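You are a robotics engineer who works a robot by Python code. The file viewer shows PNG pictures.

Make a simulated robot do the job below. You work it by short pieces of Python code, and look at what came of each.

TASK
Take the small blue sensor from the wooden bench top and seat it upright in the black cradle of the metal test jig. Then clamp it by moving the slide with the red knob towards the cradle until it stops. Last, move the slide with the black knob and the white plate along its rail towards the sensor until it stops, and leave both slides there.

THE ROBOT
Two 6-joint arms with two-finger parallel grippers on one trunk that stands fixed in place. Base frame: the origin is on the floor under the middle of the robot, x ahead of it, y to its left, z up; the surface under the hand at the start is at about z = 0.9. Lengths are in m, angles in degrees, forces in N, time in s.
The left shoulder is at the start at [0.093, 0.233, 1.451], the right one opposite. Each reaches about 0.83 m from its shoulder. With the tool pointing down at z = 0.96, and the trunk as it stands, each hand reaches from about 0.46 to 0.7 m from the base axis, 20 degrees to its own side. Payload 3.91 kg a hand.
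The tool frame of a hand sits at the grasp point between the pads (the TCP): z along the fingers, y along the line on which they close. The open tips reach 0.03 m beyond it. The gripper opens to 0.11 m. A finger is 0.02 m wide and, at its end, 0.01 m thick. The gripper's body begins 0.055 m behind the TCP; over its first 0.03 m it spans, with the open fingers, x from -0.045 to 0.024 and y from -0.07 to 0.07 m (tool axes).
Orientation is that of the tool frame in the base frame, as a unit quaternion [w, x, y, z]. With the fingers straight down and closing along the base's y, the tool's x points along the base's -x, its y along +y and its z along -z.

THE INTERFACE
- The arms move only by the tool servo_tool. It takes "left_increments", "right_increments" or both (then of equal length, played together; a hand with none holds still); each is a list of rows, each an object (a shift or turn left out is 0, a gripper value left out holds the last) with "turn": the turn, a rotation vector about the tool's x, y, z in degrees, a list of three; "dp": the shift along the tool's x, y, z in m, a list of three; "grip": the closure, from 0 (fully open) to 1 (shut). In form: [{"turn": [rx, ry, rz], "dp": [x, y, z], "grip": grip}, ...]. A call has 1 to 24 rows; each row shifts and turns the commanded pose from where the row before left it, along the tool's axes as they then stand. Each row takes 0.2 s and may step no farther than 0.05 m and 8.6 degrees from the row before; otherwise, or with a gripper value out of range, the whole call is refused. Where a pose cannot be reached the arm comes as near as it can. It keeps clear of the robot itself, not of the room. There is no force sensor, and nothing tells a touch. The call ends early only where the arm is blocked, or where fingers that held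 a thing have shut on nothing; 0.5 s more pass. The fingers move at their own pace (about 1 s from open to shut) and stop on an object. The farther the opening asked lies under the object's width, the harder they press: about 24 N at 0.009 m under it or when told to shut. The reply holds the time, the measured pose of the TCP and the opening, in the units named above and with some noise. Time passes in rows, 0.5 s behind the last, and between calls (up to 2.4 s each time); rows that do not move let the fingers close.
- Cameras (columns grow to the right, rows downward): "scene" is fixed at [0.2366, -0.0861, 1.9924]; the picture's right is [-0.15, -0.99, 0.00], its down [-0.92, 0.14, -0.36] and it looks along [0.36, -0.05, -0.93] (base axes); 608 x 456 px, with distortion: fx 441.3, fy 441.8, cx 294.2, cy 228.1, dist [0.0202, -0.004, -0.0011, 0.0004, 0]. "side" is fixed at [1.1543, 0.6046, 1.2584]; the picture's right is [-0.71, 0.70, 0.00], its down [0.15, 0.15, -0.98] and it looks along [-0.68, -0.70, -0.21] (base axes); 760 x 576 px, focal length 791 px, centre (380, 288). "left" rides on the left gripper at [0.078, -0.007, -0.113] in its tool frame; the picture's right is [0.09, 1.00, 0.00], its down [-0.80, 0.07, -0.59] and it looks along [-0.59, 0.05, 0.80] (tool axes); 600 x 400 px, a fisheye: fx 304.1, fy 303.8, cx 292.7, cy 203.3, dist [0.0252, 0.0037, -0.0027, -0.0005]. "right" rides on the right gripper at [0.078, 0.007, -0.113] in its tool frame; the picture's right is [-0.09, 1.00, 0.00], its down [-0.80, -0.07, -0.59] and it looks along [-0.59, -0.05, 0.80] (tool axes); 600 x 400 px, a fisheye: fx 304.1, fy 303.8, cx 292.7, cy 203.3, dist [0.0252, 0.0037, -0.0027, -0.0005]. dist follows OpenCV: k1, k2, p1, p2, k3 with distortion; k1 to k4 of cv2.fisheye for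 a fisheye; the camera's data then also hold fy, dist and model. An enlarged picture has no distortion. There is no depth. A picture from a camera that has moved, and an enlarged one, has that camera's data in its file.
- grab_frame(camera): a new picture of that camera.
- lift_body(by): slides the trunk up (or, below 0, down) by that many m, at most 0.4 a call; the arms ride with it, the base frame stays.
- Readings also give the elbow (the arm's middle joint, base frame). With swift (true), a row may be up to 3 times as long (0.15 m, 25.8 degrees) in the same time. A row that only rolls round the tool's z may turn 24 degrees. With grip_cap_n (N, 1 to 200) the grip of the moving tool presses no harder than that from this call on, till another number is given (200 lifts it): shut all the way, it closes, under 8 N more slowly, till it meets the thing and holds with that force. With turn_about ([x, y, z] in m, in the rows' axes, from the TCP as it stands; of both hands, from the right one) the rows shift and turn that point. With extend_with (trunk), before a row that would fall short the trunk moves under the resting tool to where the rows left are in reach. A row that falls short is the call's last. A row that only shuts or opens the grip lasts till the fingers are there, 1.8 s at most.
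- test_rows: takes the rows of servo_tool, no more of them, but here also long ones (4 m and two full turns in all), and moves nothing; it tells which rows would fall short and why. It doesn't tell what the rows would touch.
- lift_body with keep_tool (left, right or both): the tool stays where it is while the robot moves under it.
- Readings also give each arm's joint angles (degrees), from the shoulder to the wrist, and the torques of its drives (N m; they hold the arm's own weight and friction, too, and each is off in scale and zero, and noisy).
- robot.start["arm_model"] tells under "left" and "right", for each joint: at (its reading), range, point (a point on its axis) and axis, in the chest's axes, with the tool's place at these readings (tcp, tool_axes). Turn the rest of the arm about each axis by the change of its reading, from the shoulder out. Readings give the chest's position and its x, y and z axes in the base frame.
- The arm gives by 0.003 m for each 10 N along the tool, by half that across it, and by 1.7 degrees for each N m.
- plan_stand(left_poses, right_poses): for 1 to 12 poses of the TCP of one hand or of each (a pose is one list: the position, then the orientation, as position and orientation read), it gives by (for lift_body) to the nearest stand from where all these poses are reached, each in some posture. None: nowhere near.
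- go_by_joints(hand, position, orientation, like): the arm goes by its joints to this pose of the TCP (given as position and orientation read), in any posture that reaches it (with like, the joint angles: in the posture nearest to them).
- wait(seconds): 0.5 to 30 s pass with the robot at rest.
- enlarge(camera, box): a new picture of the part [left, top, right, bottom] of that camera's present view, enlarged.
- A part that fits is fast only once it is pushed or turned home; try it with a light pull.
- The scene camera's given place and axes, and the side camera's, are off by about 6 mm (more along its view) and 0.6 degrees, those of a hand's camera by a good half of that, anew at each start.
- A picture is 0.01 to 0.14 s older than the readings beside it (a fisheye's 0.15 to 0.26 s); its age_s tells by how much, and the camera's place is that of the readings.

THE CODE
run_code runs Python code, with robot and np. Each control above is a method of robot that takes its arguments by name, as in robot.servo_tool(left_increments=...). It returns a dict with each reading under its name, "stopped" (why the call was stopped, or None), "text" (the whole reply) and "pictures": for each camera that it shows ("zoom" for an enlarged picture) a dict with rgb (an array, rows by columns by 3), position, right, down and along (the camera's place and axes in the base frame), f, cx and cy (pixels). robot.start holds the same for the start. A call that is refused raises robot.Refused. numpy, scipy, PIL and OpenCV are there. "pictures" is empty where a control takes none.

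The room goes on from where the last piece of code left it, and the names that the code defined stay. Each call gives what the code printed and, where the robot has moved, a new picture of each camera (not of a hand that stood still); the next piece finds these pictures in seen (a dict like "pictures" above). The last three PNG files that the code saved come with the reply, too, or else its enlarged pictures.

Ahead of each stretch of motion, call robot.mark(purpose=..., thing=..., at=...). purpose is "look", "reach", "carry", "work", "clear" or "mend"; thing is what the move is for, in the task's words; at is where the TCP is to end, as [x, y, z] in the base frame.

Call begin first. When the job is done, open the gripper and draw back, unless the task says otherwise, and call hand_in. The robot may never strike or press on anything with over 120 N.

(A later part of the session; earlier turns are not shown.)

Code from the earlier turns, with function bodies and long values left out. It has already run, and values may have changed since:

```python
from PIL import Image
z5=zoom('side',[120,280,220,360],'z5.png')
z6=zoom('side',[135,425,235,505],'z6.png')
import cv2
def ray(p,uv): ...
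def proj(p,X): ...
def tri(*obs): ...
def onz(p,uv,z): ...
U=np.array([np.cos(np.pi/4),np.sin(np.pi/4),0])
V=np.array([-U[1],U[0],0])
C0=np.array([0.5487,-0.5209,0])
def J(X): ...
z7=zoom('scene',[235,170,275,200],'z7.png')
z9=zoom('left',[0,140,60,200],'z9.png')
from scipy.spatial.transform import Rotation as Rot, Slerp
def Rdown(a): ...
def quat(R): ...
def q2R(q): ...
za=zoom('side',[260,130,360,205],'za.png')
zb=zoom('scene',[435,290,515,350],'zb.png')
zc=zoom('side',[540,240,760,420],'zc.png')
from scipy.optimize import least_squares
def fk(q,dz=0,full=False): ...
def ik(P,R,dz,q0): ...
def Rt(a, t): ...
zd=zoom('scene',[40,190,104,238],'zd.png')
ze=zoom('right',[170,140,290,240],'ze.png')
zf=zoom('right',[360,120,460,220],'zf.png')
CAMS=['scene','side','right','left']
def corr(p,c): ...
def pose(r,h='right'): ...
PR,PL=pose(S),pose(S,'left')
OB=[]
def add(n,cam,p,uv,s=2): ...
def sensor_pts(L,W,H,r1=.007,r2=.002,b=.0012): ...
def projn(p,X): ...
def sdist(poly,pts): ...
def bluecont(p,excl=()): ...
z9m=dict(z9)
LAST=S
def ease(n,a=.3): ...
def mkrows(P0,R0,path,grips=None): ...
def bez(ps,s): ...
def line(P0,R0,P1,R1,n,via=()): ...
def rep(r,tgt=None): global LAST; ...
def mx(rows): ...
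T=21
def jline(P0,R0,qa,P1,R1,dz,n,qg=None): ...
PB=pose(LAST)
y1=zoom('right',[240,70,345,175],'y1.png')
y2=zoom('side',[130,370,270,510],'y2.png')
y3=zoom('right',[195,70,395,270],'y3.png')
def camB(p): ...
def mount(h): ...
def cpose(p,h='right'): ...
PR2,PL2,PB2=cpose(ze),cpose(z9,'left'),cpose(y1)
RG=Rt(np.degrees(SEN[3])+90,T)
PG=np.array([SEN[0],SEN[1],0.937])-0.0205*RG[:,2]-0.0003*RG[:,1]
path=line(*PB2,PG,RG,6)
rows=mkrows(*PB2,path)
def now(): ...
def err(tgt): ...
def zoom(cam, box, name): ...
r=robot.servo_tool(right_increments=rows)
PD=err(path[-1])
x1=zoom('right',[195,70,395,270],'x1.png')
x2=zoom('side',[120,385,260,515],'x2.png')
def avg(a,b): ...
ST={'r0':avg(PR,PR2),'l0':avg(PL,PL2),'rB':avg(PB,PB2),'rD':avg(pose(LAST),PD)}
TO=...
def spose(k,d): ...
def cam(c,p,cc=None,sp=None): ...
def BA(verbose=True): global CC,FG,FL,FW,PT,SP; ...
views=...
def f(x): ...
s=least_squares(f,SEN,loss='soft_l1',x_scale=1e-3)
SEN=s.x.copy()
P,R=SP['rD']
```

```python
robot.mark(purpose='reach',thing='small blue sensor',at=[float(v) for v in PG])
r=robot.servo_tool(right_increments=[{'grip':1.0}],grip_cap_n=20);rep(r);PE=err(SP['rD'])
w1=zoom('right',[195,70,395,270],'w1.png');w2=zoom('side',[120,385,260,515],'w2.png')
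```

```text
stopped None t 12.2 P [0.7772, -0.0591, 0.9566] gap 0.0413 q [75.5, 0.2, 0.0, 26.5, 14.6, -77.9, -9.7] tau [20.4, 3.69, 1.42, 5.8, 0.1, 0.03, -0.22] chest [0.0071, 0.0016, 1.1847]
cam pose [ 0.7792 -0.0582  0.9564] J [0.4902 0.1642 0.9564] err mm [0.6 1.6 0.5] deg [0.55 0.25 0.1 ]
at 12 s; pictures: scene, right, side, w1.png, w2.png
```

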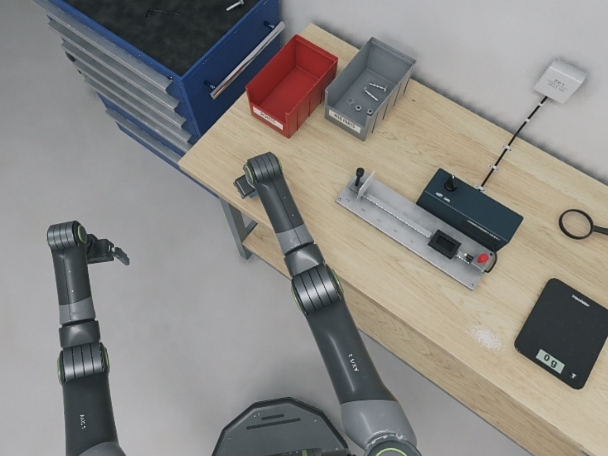

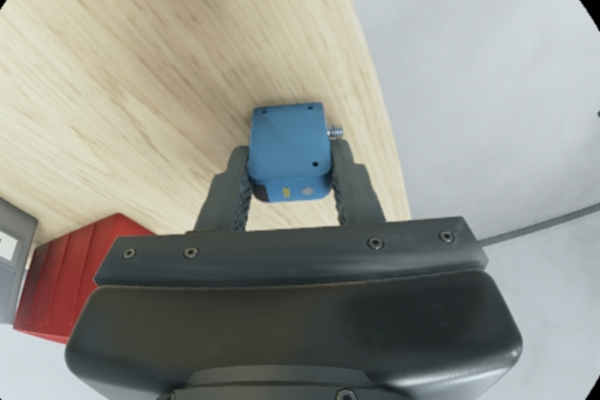

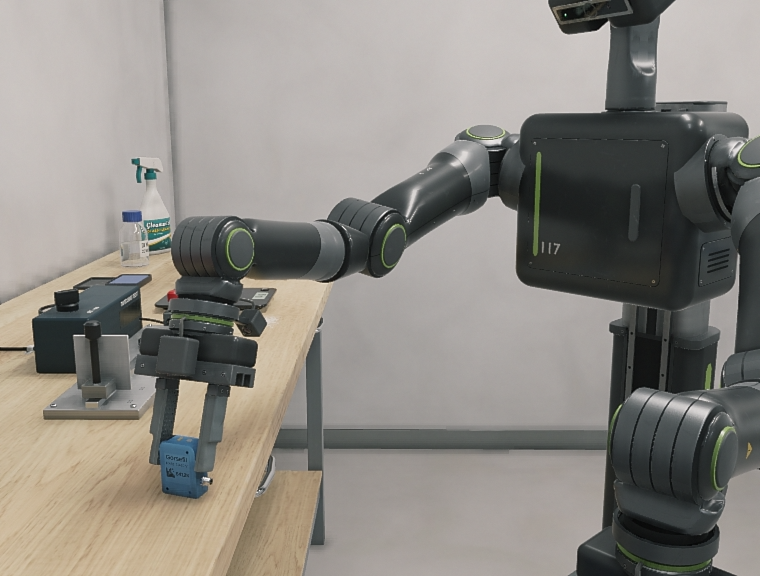

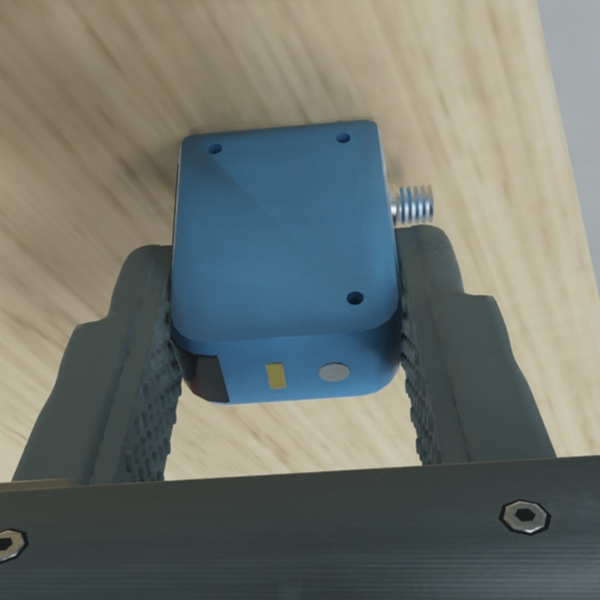

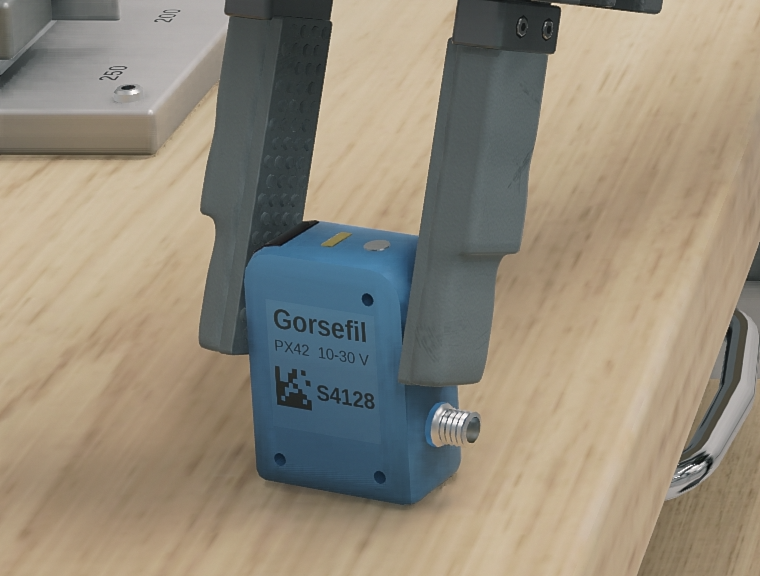

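```python
def bright(p,name,g=.5,box=None,k=1):
    im=(255*(p['rgb']/255.)**g).astype(np.uint8)
    if box: im=im[box[1]:box[3],box[0]:box[2]]
    Image.fromarray(cv2.resize(im,None,fx=k,fy=k,interpolation=cv2.INTER_CUBIC)).save(name)
v1=robot.enlarge(camera='scene',box=[420,226,468,262])['pictures']['zoom'];bright(v1,'v1.png')
P,R=SP['rD'];RS=Rot.from_euler('z',SEN[3]).as_matrix()
SinT=(R.T@(SEN[:3]-P),R.T@RS);print(SinT)
def tool_for(Xs,yaw):
    R=Rot.from_euler('z',yaw,degrees=True).as_matrix()@SinT[1].T;return np.array(Xs)-R@SinT[0],R
CR=C0+0.0004*U-0.002*V
PH,RH=tool_for(CR+[0,0,0.939],224.85);print(PH)
P1=P+[0,0,.12]
sl=Slerp([0,1],Rot.from_matrix([R,RH]))
q=np.array(LAST['right_joint angles'])
for s in ease(20):
    p=bez([P1,[0.66,-0.26,1.03],PH+[0.012,0.08,0.012],PH],s);r_=sl(min(1,s)**1.3).as_matrix()
    q,e=ik(p,r_,-.14,q);print(J(p),q.round(0),round(e,1))
```

```text
(array([ 0.0149, -0.    ,  0.0548]), array([[-0.0075,  0.9332, -0.3593],
       [ 1.    ,  0.0081,  0.0003],
       [ 0.0032, -0.3593, -0.9332]]))
[ 0.5545 -0.5261  0.9955]
[0.4805 0.1614 1.0743] [ 75.   1.   0.  26.  14. -77. -11.] 0.0
[0.4649 0.1574 1.0712] [ 71.   2.   0.  34.  14. -82. -12.] 0.0
[0.4422 0.1514 1.0668] [ 66.   3.   0.  43.  15. -86. -15.] 0.0
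[0.4126 0.1435 1.0611] [ 61.   5.   0.  52.  18. -91. -19.] 0.0
[0.3764 0.1335 1.0545] [ 56.   9.   0.  59.  21. -95. -24.] 0.0
[0.3349 0.1216 1.0471] [ 52.  13.   0.  65.  27. -98. -31.] 0.0
[0.2947 0.1098 1.0404] [  48.   18.    0.   69.   33. -101.  -38.] 0.0
[0.2562 0.0979 1.0341] [  45.   23.    0.   71.   39. -102.  -46.] 0.0
[0.2193 0.086  1.0283] [  43.   27.    0.   71.   45. -103.  -54.] 0.0
[0.1844 0.0743 1.023 ] [  41.   31.    0.   70.   50. -104.  -64.] 0.0
[0.1515 0.0626 1.0181] [  41.   35.    0.   67.   53. -106.  -74.] 0.0
[0.1209 0.0512 1.0136] [  40.   38.    0.   64.   55. -107.  -85.] 0.0
[0.0928 0.0399 1.0096] [  41.   40.    0.   59.   56. -109.  -97.] 0.0
[0.0673 0.0289 1.0059] [  42.   42.    0.   54.   55. -111. -110.] 0.0
[0.0447 0.0182 1.0026] [  44.   43.    0.   48.   52. -112. -123.] 0.0
[0.0277 0.0094 1.    ] [  46.   43.    0.   43.   48. -113. -135.] 0.0
[0.0158 0.0025 0.9981] [  47.   43.    0.   38.   45. -113. -144.] 0.0
[ 0.0077 -0.0026  0.9968] [  49.   43.    0.   35.   42. -112. -152.] 0.0
[ 0.0028 -0.006   0.9959] [  50.   43.    0.   32.   39. -112. -156.] 0.0
[ 0.0004 -0.0078  0.9955] [  51.   43.    0.   31.   38. -111. -159.] 0.0
at 12 s; pictures: v1.png
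```

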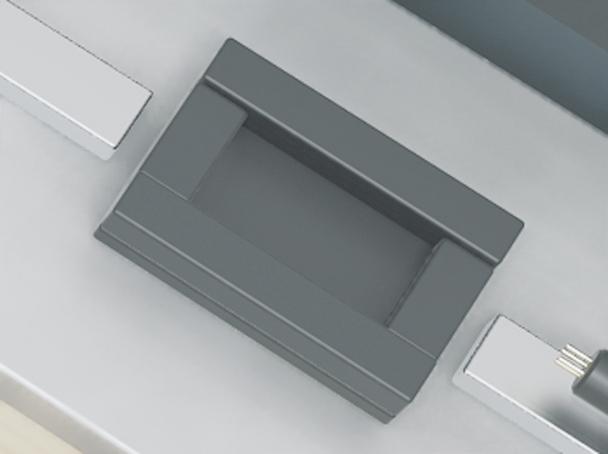

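```python
cv=cam('scene',v1)
for uv,z in(((206,76),.9288),((497,263),.9288),((231,38),.9288),((524,224),.9288),((141,172),.9288),((436,360),.9288),((115,211),.9288),((410,400),.9288),((246,114),.9268),((188,200),.9268),((443,240),.9268),((387,325),.9268)):
    print(uv,J(onz(cv,uv,z)))
robot.mark(purpose='carry',thing='small blue sensor',at=[float(v) for v in PH-[0,0,.019]])
r=robot.lift_body(by=0.12);rep(r)
Pn,Rn=avg(now(),pose(r));sl=Slerp([0,1],Rot.from_matrix([Rn,RH]))
path=[(bez([Pn,[0.66,-0.26,1.04],PH+[0.012,0.08,0.014],PH+[0,0,.002]],s),sl(min(1,s)**1.3).as_matrix()) for s in ease(24,.22)]
rows=mkrows(Pn,Rn,path);print(mx(rows))
```

```text
(206, 76) [ 0.0341 -0.0156  0.9288]
(497, 263) [-0.0334 -0.015   0.9288]
(231, 38) [ 0.0342 -0.0259  0.9288]
(524, 224) [-0.0337 -0.0256  0.9288]
(141, 172) [0.0343 0.0105 0.9288]
(436, 360) [-0.0335  0.0105  0.9288]
(115, 211) [0.0344 0.021  0.9288]
(410, 400) [-0.0334  0.021   0.9288]
(246, 114) [ 0.0233 -0.0142  0.9268]
(188, 200) [0.0235 0.0092 0.9268]
(443, 240) [-0.0224 -0.0139  0.9268]
(387, 325) [-0.0221  0.0088  0.9268]
stopped None t 14.4 P [0.7794, -0.0608, 1.0743] gap 0.0412 q [75.5, 0.2, 0.0, 26.5, 14.6, -77.9, -9.7] tau [20.54, 3.07, 1.79, 6.37, 0.21, 0.09, -0.26] chest [0.0073, 0.0015, 1.3045]
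(np.float64(0.03399416228306949), np.float64(6.859587384795734))
at 14 s; pictures: scene, right, left, side
```

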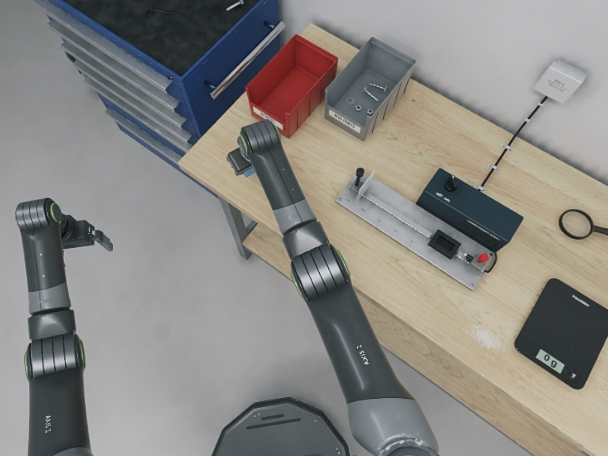

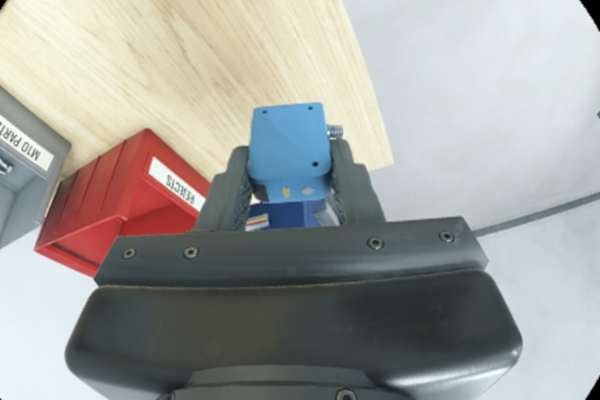

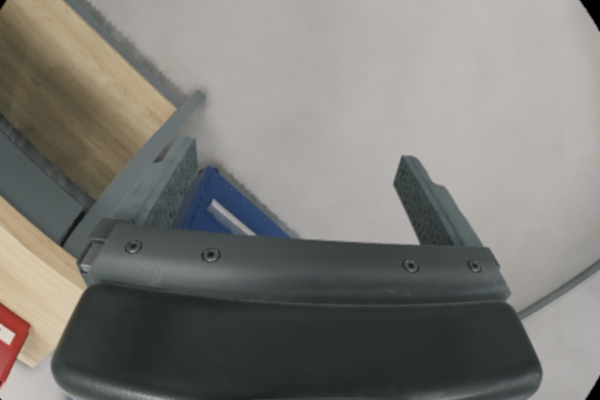

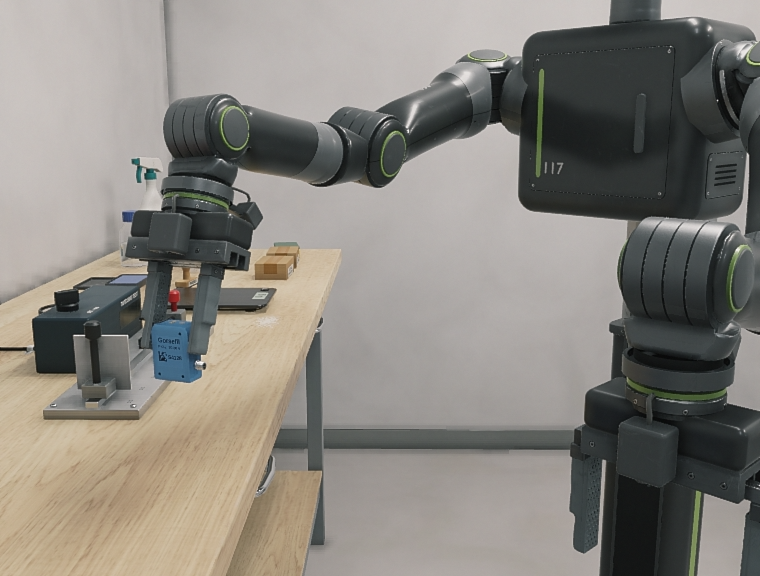

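```python
CR=C0+0.0005*U-0.0025*V
PH,RH=tool_for(CR+[0,0,0.940],224.9)
sl=Slerp([0,1],Rot.from_matrix([Rn,RH]))
path=[(bez([Pn,[0.66,-0.26,1.04],PH+[0.012,0.08,0.012],PH],s),sl(min(1,s)**1.3).as_matrix()) for s in ease(22,.22)]
rows=mkrows(Pn,Rn,path);print(mx(rows))
t=robot.test_rows(right_increments=rows)['text'];print(t)
if t=='every row is in reach':
    robot.mark(purpose='carry',thing='small blue sensor',at=[float(v) for v in PH-[0,0,.02]])
    r=robot.servo_tool(right_increments=rows);rep(r,path[-1]);PF=err(path[-1])
    u1=zoom('right',[195,30,395,230],'u1.png');u2=zoom('side',[120,280,220,360],'u2.png');u3=zoom('scene',[420,205,500,280],'u3.png')
```

```text
(np.float64(0.03747237273204937), np.float64(7.559345140094442))
every row is in reach
stopped None t 19.9 P [0.5544, -0.5257, 1.0001] gap 0.0412 q [48.7, 44.3, 0.0, 36.4, 40.7, -113.8, -156.6] tau [15.66, 9.8, 1.34, 5.34, 0.27, -0.66, -0.18] chest [0.0068, -0.0014, 1.3041]
 err mm [-0.5  0.7  3.6] deg [-0.11 -0.22  0.05]
cam pose [ 0.5552 -0.5235  1.    ] J [ 0.0028 -0.0064  1.    ] err mm [0.3 2.9 3.5] deg [-0.08 -0.28 -0.04]
at 20 s; pictures: scene, right, side, u1.png, u2.png, u3.png
```

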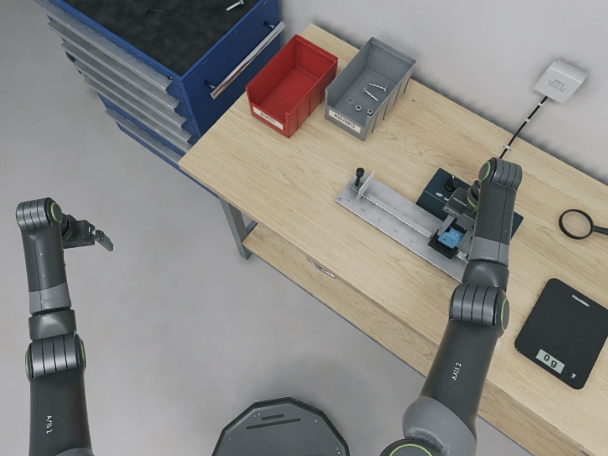

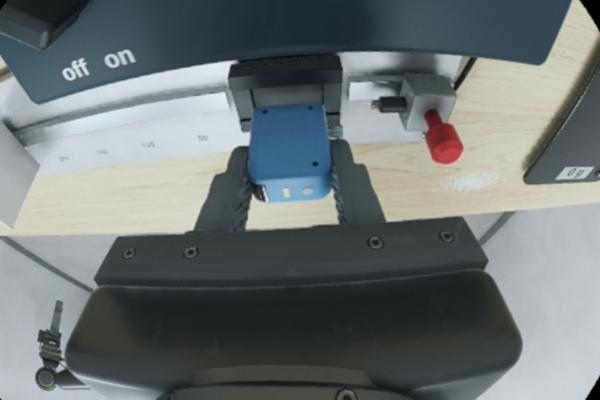

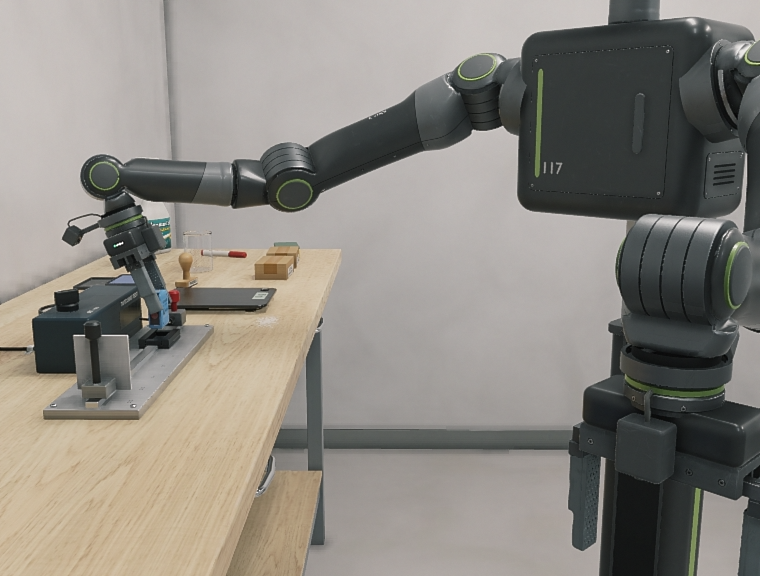

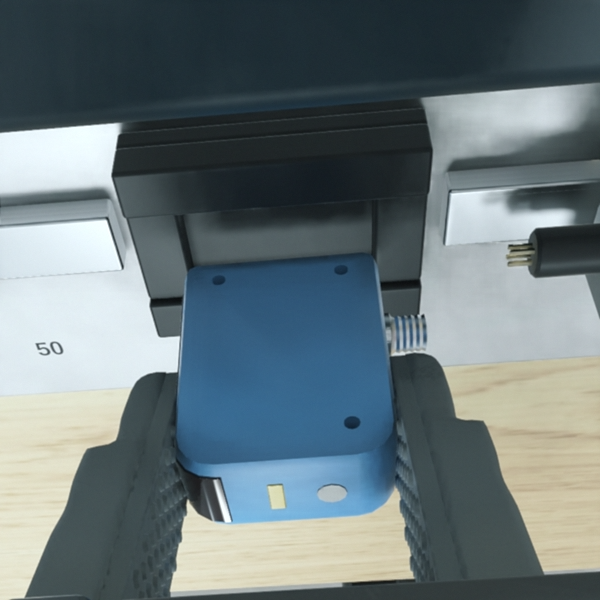

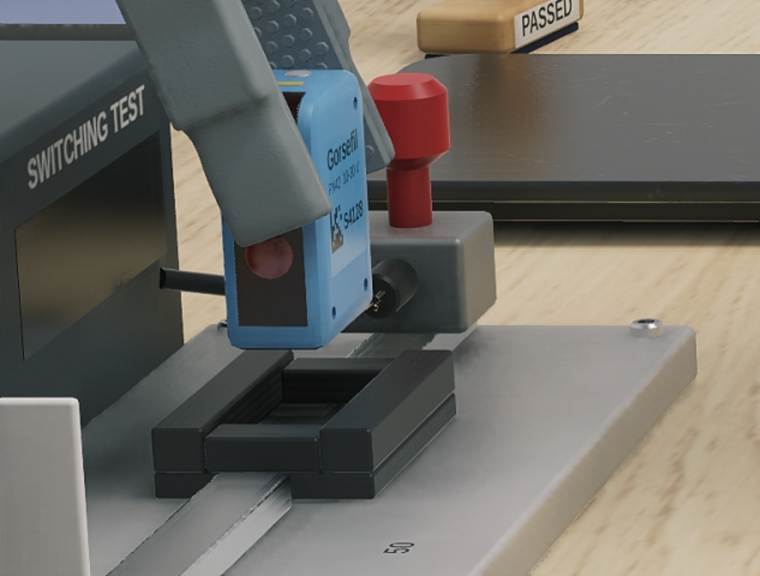

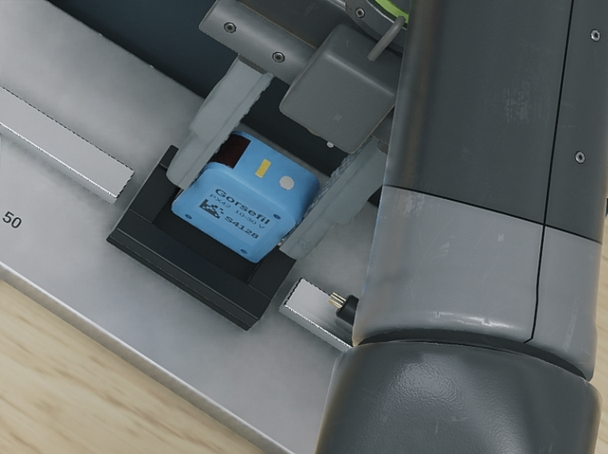

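```python
ST['rF']=avg(pose(LAST),PF)
for p in(u1,u2,u3): p['st']='rF'
add('cr1','right',u1,(112,176),2);add('cr4','right',u1,(432,149),2);add('plug','right',u1,(508,256),2)
add('cr1','scene',v1,(231,38));add('cr4','scene',v1,(524,224))
add('ci1','scene',v1,(206,76));add('ci4','scene',v1,(497,263));add('ci1','right',u1,(124,218));add('ci4','right',u1,(429,194));add('ci1','side',z5,(204,430));add('ci4','side',z5,(292,351))
add('buttonF','right',u1,(332,493),1.5);add('yellowF','right',u1,(277,497),1.5);add('buttonF','scene',u3,(287,183),1);add('yellowF','scene',u3,(263.5,168.5),1);add('buttonF','side',u2,(297,73));add('yellowF','side',u2,(285,83),3)
BA()
Ps,Rs=SP['rF'];print('sensor by hand',J(Ps+Rs@SinT[0]),Rot.from_matrix(Rs@SinT[1]).as_euler('ZYX',degrees=True))
def Jinv(u,v,z): return C0+u*U+v*V+[0,0,z]
def overlay(c,p,name,Xs,Rs,g=.7):
    q=cam(c,p);im=(255*(p['rgb']/255.)**g).astype(np.uint8).copy()
    X=sensor_pts(*SEN[4:9])@Rs.T+Xs
    cv2.polylines(im,[cv2.convexHull(projn(q,X).round().astype(np.int32))],True,(255,0,0),1)
    Fp=np.array([Xs+Rs@np.array([a*SEN[4]/2,b*SEN[5]/2,0]) for a,b in((1,1),(1,-1),(-1,-1),(-1,1))]);Fp[:,2]=PT['ci1'][2]-.001
    cv2.polylines(im,[projn(q,Fp).round().astype(np.int32)],True,(0,255,0),1)
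    Image.fromarray(im).save(name)
for c,p,n in(('right',u1,'o0.png'),('side',u2,'o1.png'),('scene',u3,'o2.png')): overlay(c,p,n,Ps+Rs@SinT[0],Rs@SinT[1])
```

```text
tool side (453, 186) [-2.6  0.2]
tool side (452, 393) [-4.  -1.2]
red right (208, 490) [-0.7  5.7]
conn right (436, 205) [-2.1 -0.1]
ci1 side (204, 430) [-2.  -0.9]
cost 27.85886464059463 0.009580469535808175 0.03014599910691046 0.00039399360391489214
scene [ 0.0048  0.0025 -0.0047] [ 0.3768 -0.2774  0.2745]
side [-0.0025 -0.0004  0.0023] [ 0.3411 -0.0247 -0.0768]
right [ 0.0001  0.0025 -0.0056] [-0.3295  0.21   -0.0866]
left [-0.0007  0.0002 -0.0014] [ 0.0144 -0.0849 -0.0307]
r0 [ 0.2992 -0.451   1.1709] [ 0.0002  0.0002  0.0001 -0.0003 -0.0015  0.0005]
l0 [0.6603 0.377  1.1171] [ 0.0003 -0.0003  0.0001 -0.0004 -0.0001  0.0002]
rB [ 0.7575 -0.068   1.0071] [-0.0005  0.0007  0.0004  0.0006  0.0008  0.0004]
rD [ 0.7786 -0.0595  0.956 ] [ 0.0002 -0.0001 -0.0005 -0.0003 -0.0003  0.0003]
rF [ 0.5546 -0.525   1.    ] [-0.0002 -0.0004 -0.0001 -0.0008  0.0005  0.    ]
black [ 0.7443 -0.3284  1.0176] [ 0.2744 -0.0022  1.0176] [0.0006 0.0007 0.0009]
button [ 0.7804 -0.05    0.9553] [0.4968 0.1691 0.9553] [0.0004 0.0004 0.0006]
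buttonF [ 0.5454 -0.5267  0.999 ] [-0.0064 -0.0018  0.999 ] [0.0005 0.0005 0.0007]
ci1 [ 0.5839 -0.506   0.9292] [ 0.0354 -0.0143  0.9292] [0.0005 0.0006 0.0007]
ci4 [ 0.536  -0.5536  0.9291] [-0.0321 -0.0142  0.9291] [0.0005 0.0006 0.0008]
conn [ 0.7709 -0.0295  0.9154] [0.5046 0.1903 0.9154] [0.0004 0.0004 0.0006]
cr1 [ 0.5914 -0.5134  0.9292] [ 0.0355 -0.0249  0.9292] [0.0005 0.0005 0.0007]
cr4 [ 0.5434 -0.5612  0.9293] [-0.0323 -0.0247  0.9293] [0.0005 0.0006 0.0008]
hC [ 0.7682 -0.0497  0.9062] [0.4884 0.178  0.9062] [0.0009 0.0005 0.0014]
hT [ 0.7689 -0.0503  0.9471] [0.4885 0.1771 0.9471] [0.0007 0.0004 0.0009]
hW [ 0.7791 -0.0733  0.906 ] [0.4795 0.1536 0.906 ] [0.0012 0.0004 0.0017]
plug [ 0.5139 -0.5576  0.936 ] [-0.0506 -0.0013  0.936 ] [0.0006 0.0006 0.0008]
red [ 0.4869 -0.5841  0.9802] [-0.0884 -0.0009  0.9802] [0.0006 0.0007 0.0008]
screwBF [ 0.5086 -0.6333  0.9163] [-0.1078 -0.0511  0.9163] [0.0007 0.0008 0.0009]
screwFF [ 0.4381 -0.5626  0.9168] [-0.1077  0.0487  0.9168] [0.0007 0.0008 0.0008]
screwFN [ 0.7216 -0.2813  0.9158] [0.2917 0.0472 0.9158] [0.0006 0.0007 0.0009]
yellow [ 0.7848 -0.0595  0.9551] [0.4932 0.1593 0.9551] [0.0004 0.0004 0.0006]
yellowF [ 0.5527 -0.5192  0.9989] [ 0.004  -0.0016  0.9989] [0.0005 0.0006 0.0007]
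sensor by hand [ 0.0014 -0.0016  0.9435] [-135.0941    0.059     0.2572]
at 20 s; pictures: o0.png, o1.png, o2.png
```

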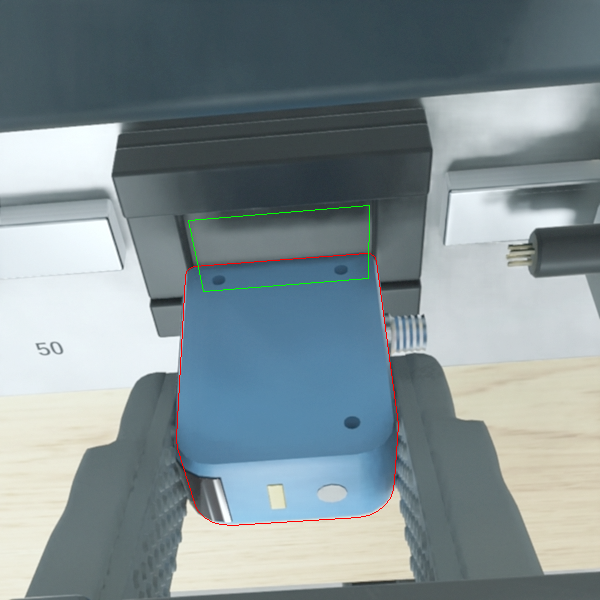

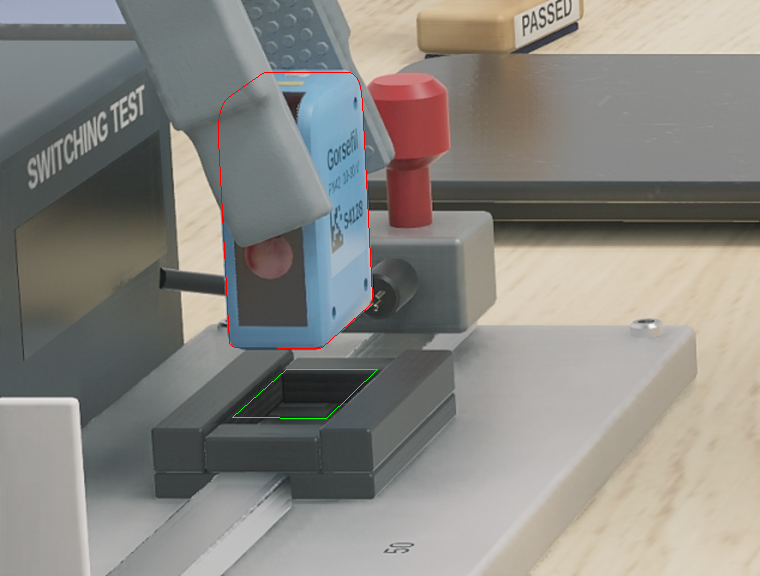

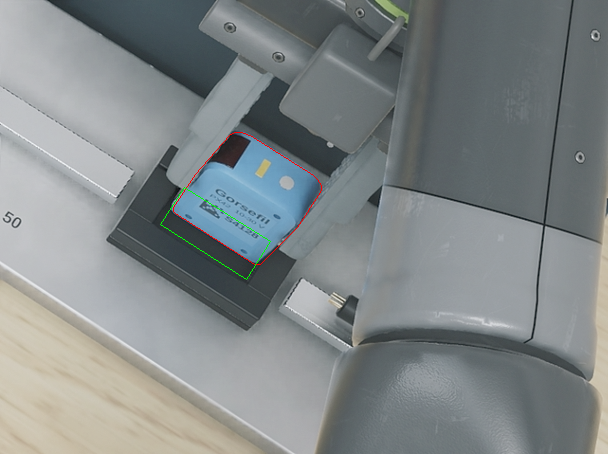

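```python
def shift(d,n,grips=None,**kw):
    P,R=avg(now(),pose(LAST));path=line(P,R,P+np.array(d),R,n);rows=mkrows(P,R,path,grips)
    r=robot.servo_tool(right_increments=rows,**kw);rep(r,path[-1]);return err(path[-1])
robot.mark(purpose='carry',thing='small blue sensor',at=[float(v) for v in Ps-[0,0,.0235]])
Pc=shift([0,0,-0.0125],3)
def look(k,over=True):
    ST[k]=avg(pose(LAST),now());out=[]
    for c,b,n in(('right',[195,30,395,230],'o0.png'),('side',[120,280,220,360],'o1.png'),('scene',[420,205,500,280],'o2.png')):
        p=zoom(c,b,n);p['st']=k;out.append(p)
        if over: overlay(c,p,n,ST[k][0]+ST[k][1]@SinT[0],ST[k][1]@SinT[1])
    Ps,Rs=ST[k];print('sensor by hand',J(Ps+Rs@SinT[0]),Rot.from_matrix(Rs@SinT[1]).as_euler('ZYX',degrees=True))
    return out
LG=look('rG')
```

```text
stopped None t 20.8 P [0.5546, -0.5267, 0.9865] gap 0.0412 q [48.7, 43.5, 0.0, 34.1, 39.9, -111.7, -157.7] tau [15.66, 9.96, 1.4, 5.57, 0.13, -0.55, -0.2] chest [0.0067, -0.0017, 1.3041]
 err mm [-0.2 -2.1 -1. ] deg [-0.02  0.03  0.04]
cam pose [ 0.5559 -0.5254  0.9861] J [ 0.0019 -0.0082  0.9861] err mm [ 1.1 -0.8 -1.4] deg [ 0.04 -0.04 -0.02]
sensor by hand [ 0.0011 -0.0027  0.9298] [-135.0846    0.1225    0.2394]
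at 21 s; pictures: scene, right, side, o0.png, o1.png, o2.png
```

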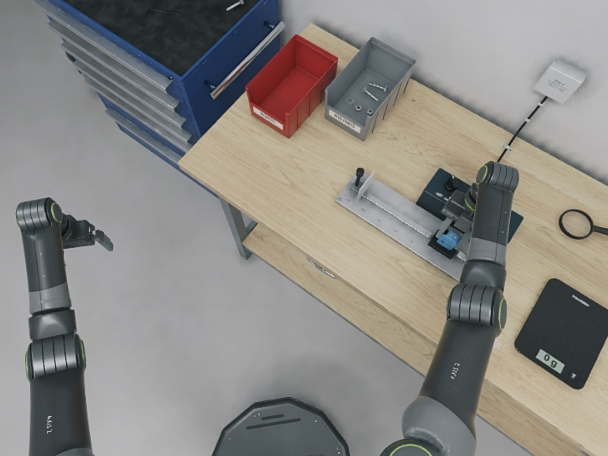

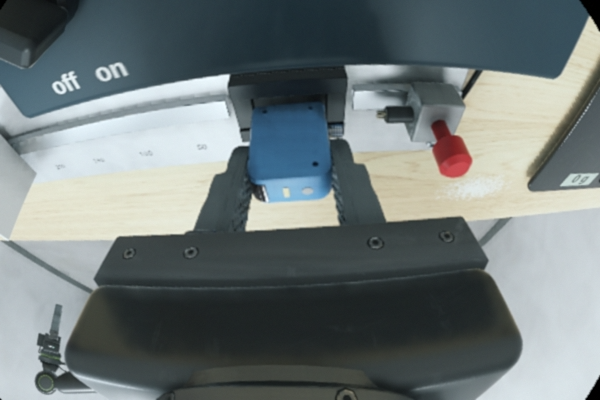

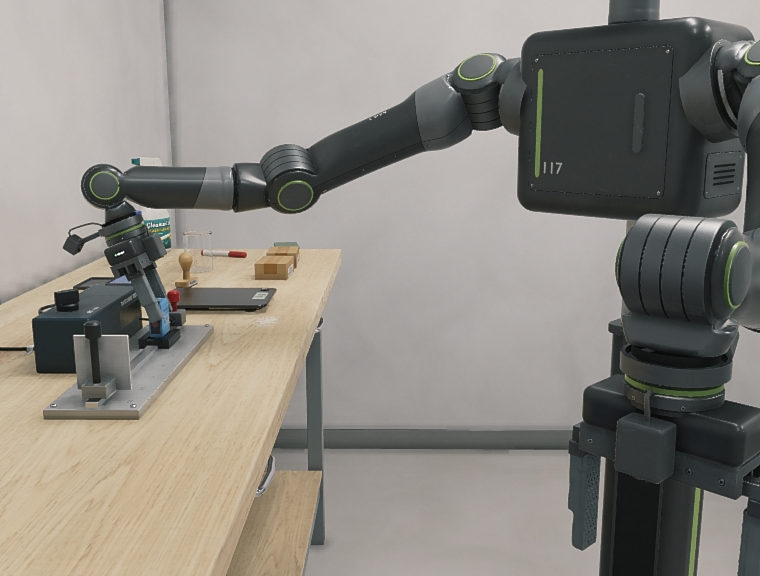

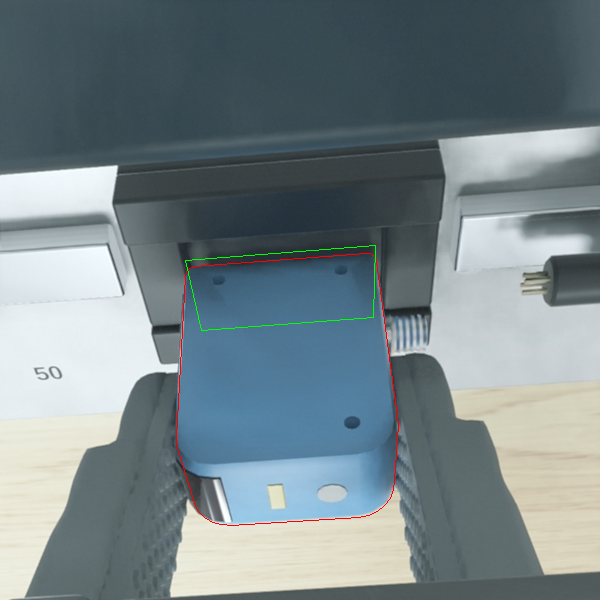

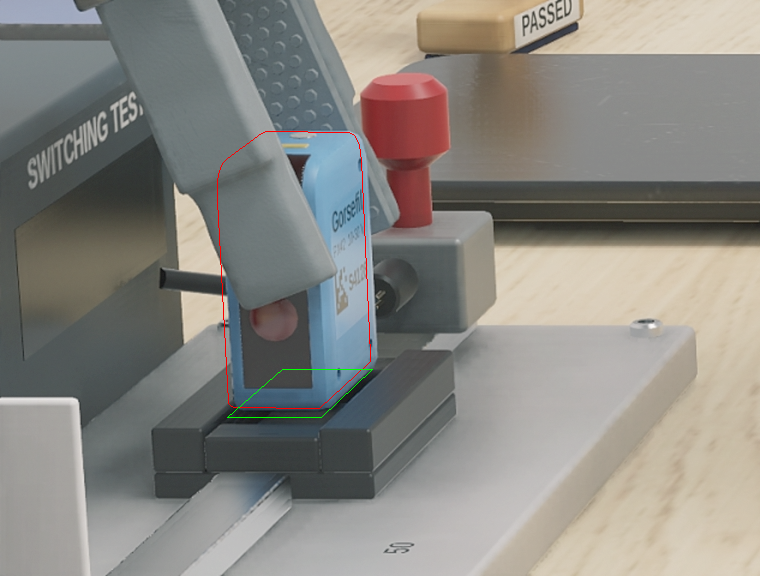

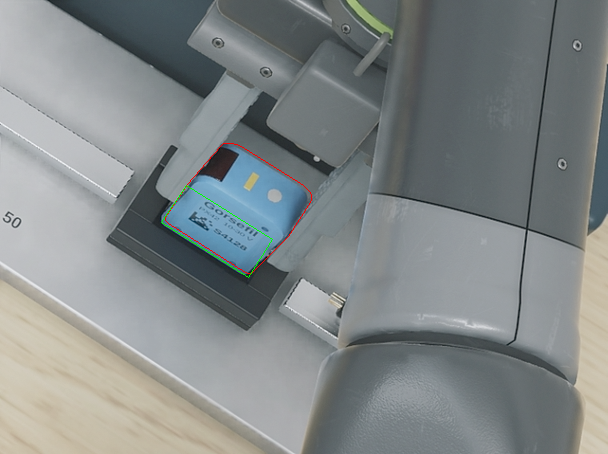

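```python
Pc=shift([0.0001,0.0002,-0.0103],4)
LH=look('rH')
```

```text
stopped None t 21.8 P [0.5544, -0.5267, 0.9754] gap 0.0412 q [48.6, 43.1, 0.0, 32.6, 39.4, -110.2, -158.4] tau [14.82, 9.51, 1.59, 4.73, 0.3, -0.66, -0.2] chest [0.0068, -0.0015, 1.3041]
 err mm [-0.9 -0.9 -0.6] deg [-0.03  0.04  0.03]
cam pose [ 0.5541 -0.5257  0.9757] J [ 0.0005 -0.0072  0.9757] err mm [-1.2  0.2 -0.3] deg [ 0.04 -0.    0.04]
sensor by hand [ 0.0003 -0.0021  0.9191] [-135.0503    0.1123    0.2243]
at 22 s; pictures: scene, right, side, o0.png, o1.png, o2.png
```

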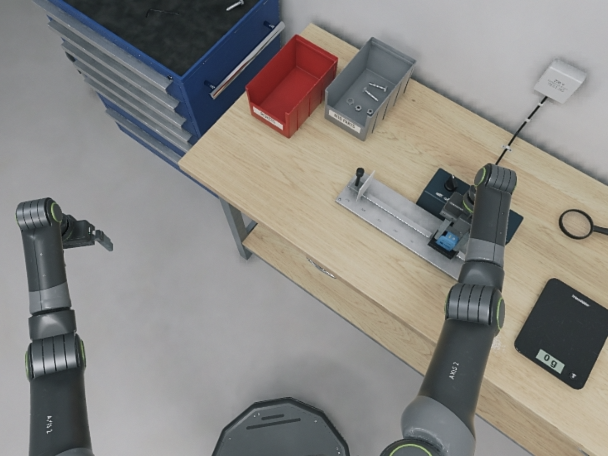

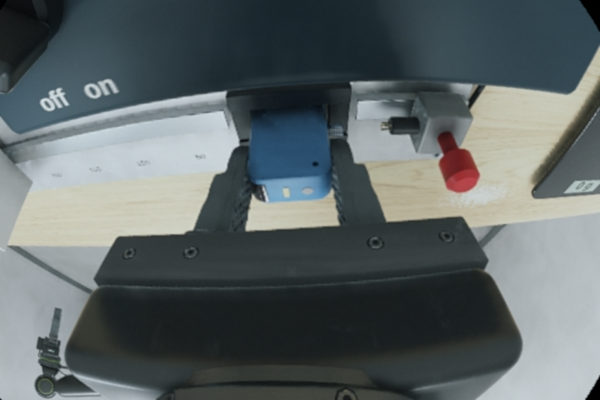

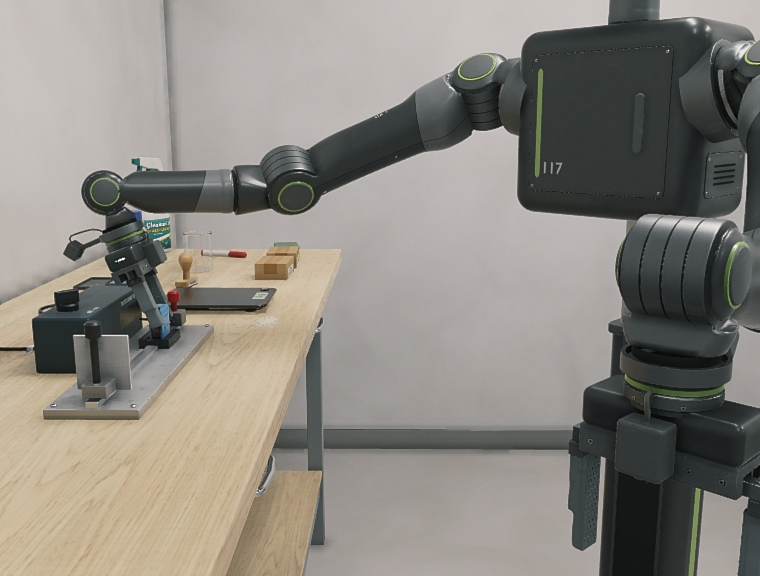

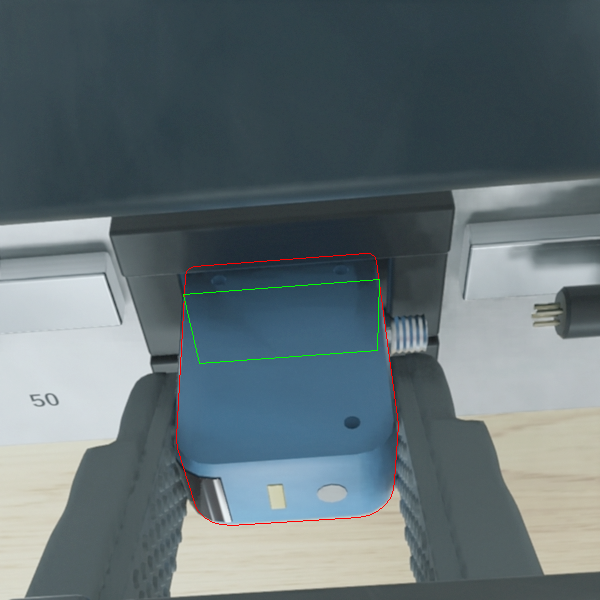

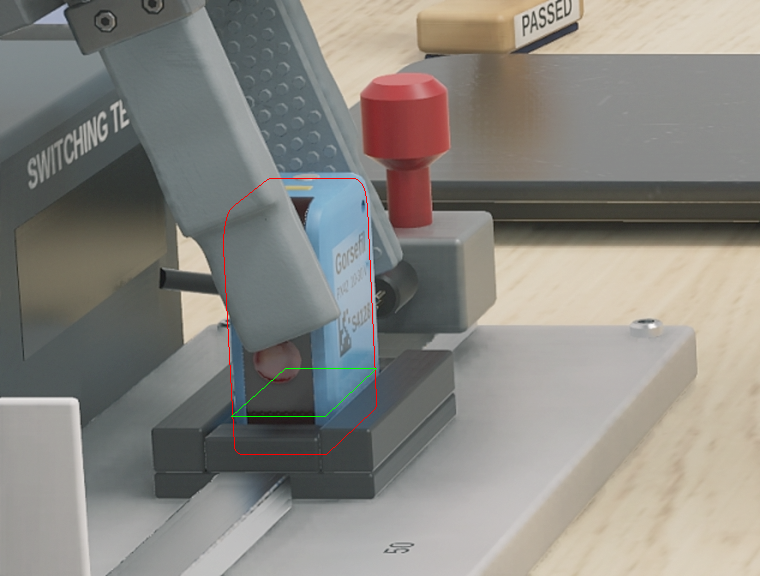

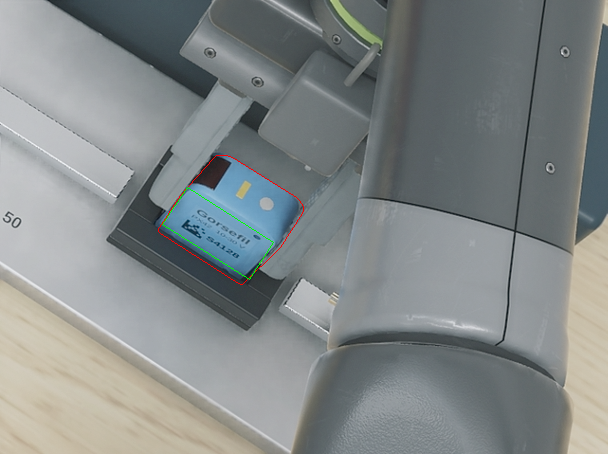

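```python
from scipy.interpolate import PchipInterpolator
P,R=avg(now(),pose(LAST))
RK=Rt(314.9,10);KR=Jinv(-0.0884,-0.0012,0.970);PK=KR-0.015*RK[:,2]
print('tip',J(PK+.03*RK[:,2]))
j0=J(P);jk=J(PK)
wp=[(j0[0],j0[1],j0[2]+.005,.12,None),(j0[0],-.006,j0[2]+.018,.45,None),(j0[0],-.005,j0[2]+.034,.8,None),(j0[0]-.004,-.004,1.019,1,None),(-.018,-.004,1.024,1,.56),(-.04,-.004,1.025,1,None),(-.063,-.004,1.024,1,None),(-.081,jk[1],1.021,1,None),(jk[0]+.001,jk[1],1.014,1,None),(jk[0],jk[1],1.003,1,None),(jk[0],jk[1],0.991,1,None),(jk[0],jk[1],jk[2],1,None)]
sl=Slerp([0,1],Rot.from_matrix([R,RK]))
path=[(Jinv(*w[:3]),sl(w[3]).as_matrix()) for w in wp]
rows=mkrows(P,R,path,[w[4] for w in wp]);print(mx(rows))
q=np.array(LAST['right_joint angles'])
for p,r_ in path:
    q,e=ik(p,r_,-.14,q);print(J(p+.03*r_[:,2]),q.round(0),round(e,1))
print(robot.test_rows(right_increments=rows)['text'])
cs=cam('side',z5)
for uv in((403,95),(403,152),(408,222)):
    o,d=ray(cs,uv);t=((PT['red']-o)[:2]@d[:2])/(d[:2]@d[:2]);print(uv,J(o+t*d))
```

```text
tip [-0.0884  0.0014  0.9552]
(np.float64(0.023021728866442707), np.float64(3.7949867346013453))
[0.0002 0.0024 0.9523] [  49.   43.    0.   32.   38. -109. -159.] 0.0
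[0.0002 0.0022 0.9647] [  45.   44.    0.   43.   41. -111. -154.] 0.0
[0.0002 0.0013 0.9802] [  42.   45.    0.   51.   43. -112. -150.] 0.0
[-0.0038  0.0012  0.9895] [  40.   46.    0.   56.   44. -113. -148.] 0.0
[-0.018   0.0012  0.9945] [  39.   48.    0.   58.   46. -113. -148.] 0.0
[-0.04    0.0012  0.9955] [  37.   51.    0.   59.   48. -113. -148.] 0.0
[-0.063   0.0012  0.9945] [  34.   53.    0.   60.   51. -112. -149.] 0.0
[-0.081   0.0014  0.9915] [  32.   55.    0.   60.   53. -111. -150.] 0.0
[-0.0874  0.0014  0.9845] [  31.   55.    0.   60.   53. -110. -151.] 0.0
[-0.0884  0.0014  0.9735] [  31.   55.    0.   59.   53. -109. -151.] 0.0
[-0.0884  0.0014  0.9615] [  30.   54.    0.   58.   52. -108. -152.] 0.0
[-0.0884  0.0014  0.9552] [  30.   53.    0.   57.   51. -107. -153.] 0.0
every row is in reach
(403, 95) [-0.0882 -0.0015  0.9768]
(403, 152) [-0.088  -0.0021  0.963 ]
(408, 222) [-0.0881 -0.0019  0.946 ]
at 22 s; pictures: scene, side
```

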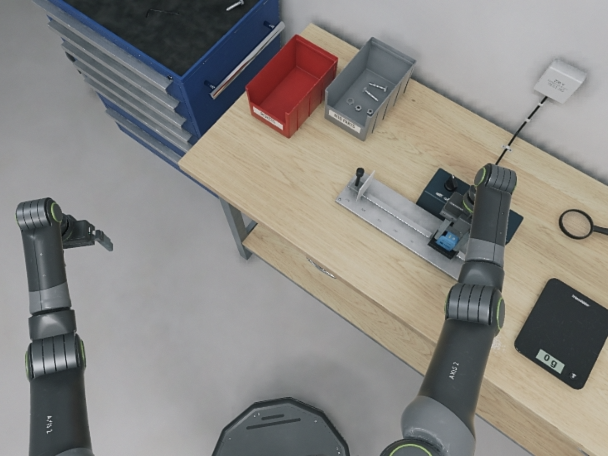

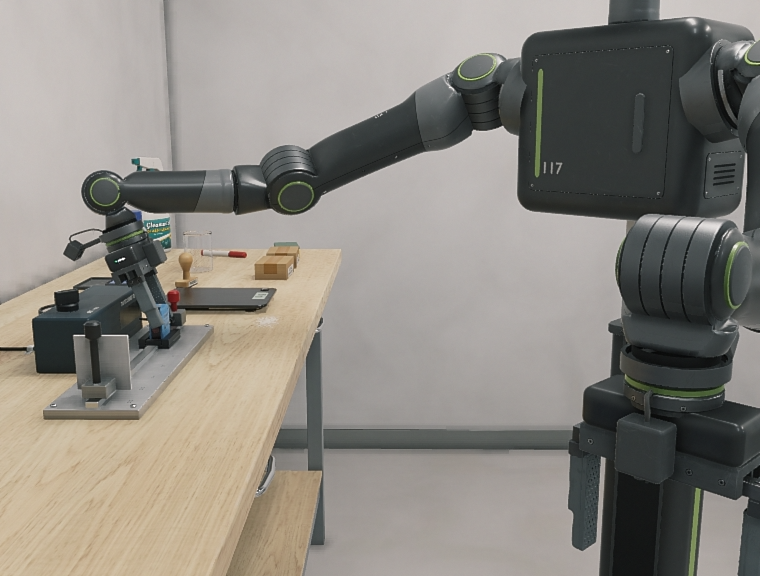

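```python
RK=Rt(314.9,8);PK=KR-0.015*RK[:,2];jk=J(PK)
wp=wp[:7]+[(-.081,jk[1],1.021,1,None),(jk[0]+.001,jk[1],1.014,1,None),(jk[0],jk[1],1.003,1,None),(jk[0],jk[1],0.991,1,None),(jk[0],jk[1],jk[2],1,None)]
sl=Slerp([0,1],Rot.from_matrix([R,RK]))
path=[(Jinv(*w[:3]),sl(w[3]).as_matrix()) for w in wp]
robot.mark(purpose='clear',thing='small blue sensor',at=[float(v) for v in P])
r=robot.servo_tool(right_increments=[{'grip':0.43}]);rep(r)
if r['right_finger_gap']>.055:
    P,R=avg(now(),pose(LAST));rows=mkrows(P,R,path,[w[4] for w in wp])
    robot.mark(purpose='reach',thing='slide with the red knob',at=[float(v) for v in PK])
    r=robot.servo_tool(right_increments=rows);rep(r,path[-1]);err(path[-1])
ST['rI']=avg(pose(LAST),now())
i1=zoom('right',[110,40,370,260],'o0.png');i2=zoom('side',[120,280,220,360],'o1.png');i3=zoom('scene',[420,205,500,280],'o2.png')
for p in(i1,i2,i3): p['st']='rI'
```

```text
stopped None t 22.7 P [0.5564, -0.5253, 0.9762] gap 0.062 q [48.8, 43.0, 0.0, 32.3, 39.2, -110.1, -158.5] tau [15.86, 9.96, 1.59, 4.78, 0.14, -0.52, -0.19] chest [0.0067, -0.0015, 1.3041]
stopped None t 26.3 P [0.4879, -0.5877, 0.9866] gap 0.048 q [27.4, 54.7, 0.0, 62.2, 53.0, -106.3, -149.8] tau [11.53, 13.0, 1.75, 3.88, 0.08, -0.27, -0.24] chest [0.0058, -0.0003, 1.3045]
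 err mm [-0.6 -2.   1.7] deg [-0.12  0.25 -0.04]
cam pose [ 0.4883 -0.5856  0.9851] J [-0.0885 -0.0031  0.9851] err mm [-0.2  0.1  0.2] deg [-0.17  0.27 -0.15]
at 26 s; pictures: scene, right, side, o0.png, o1.png, o2.png
```

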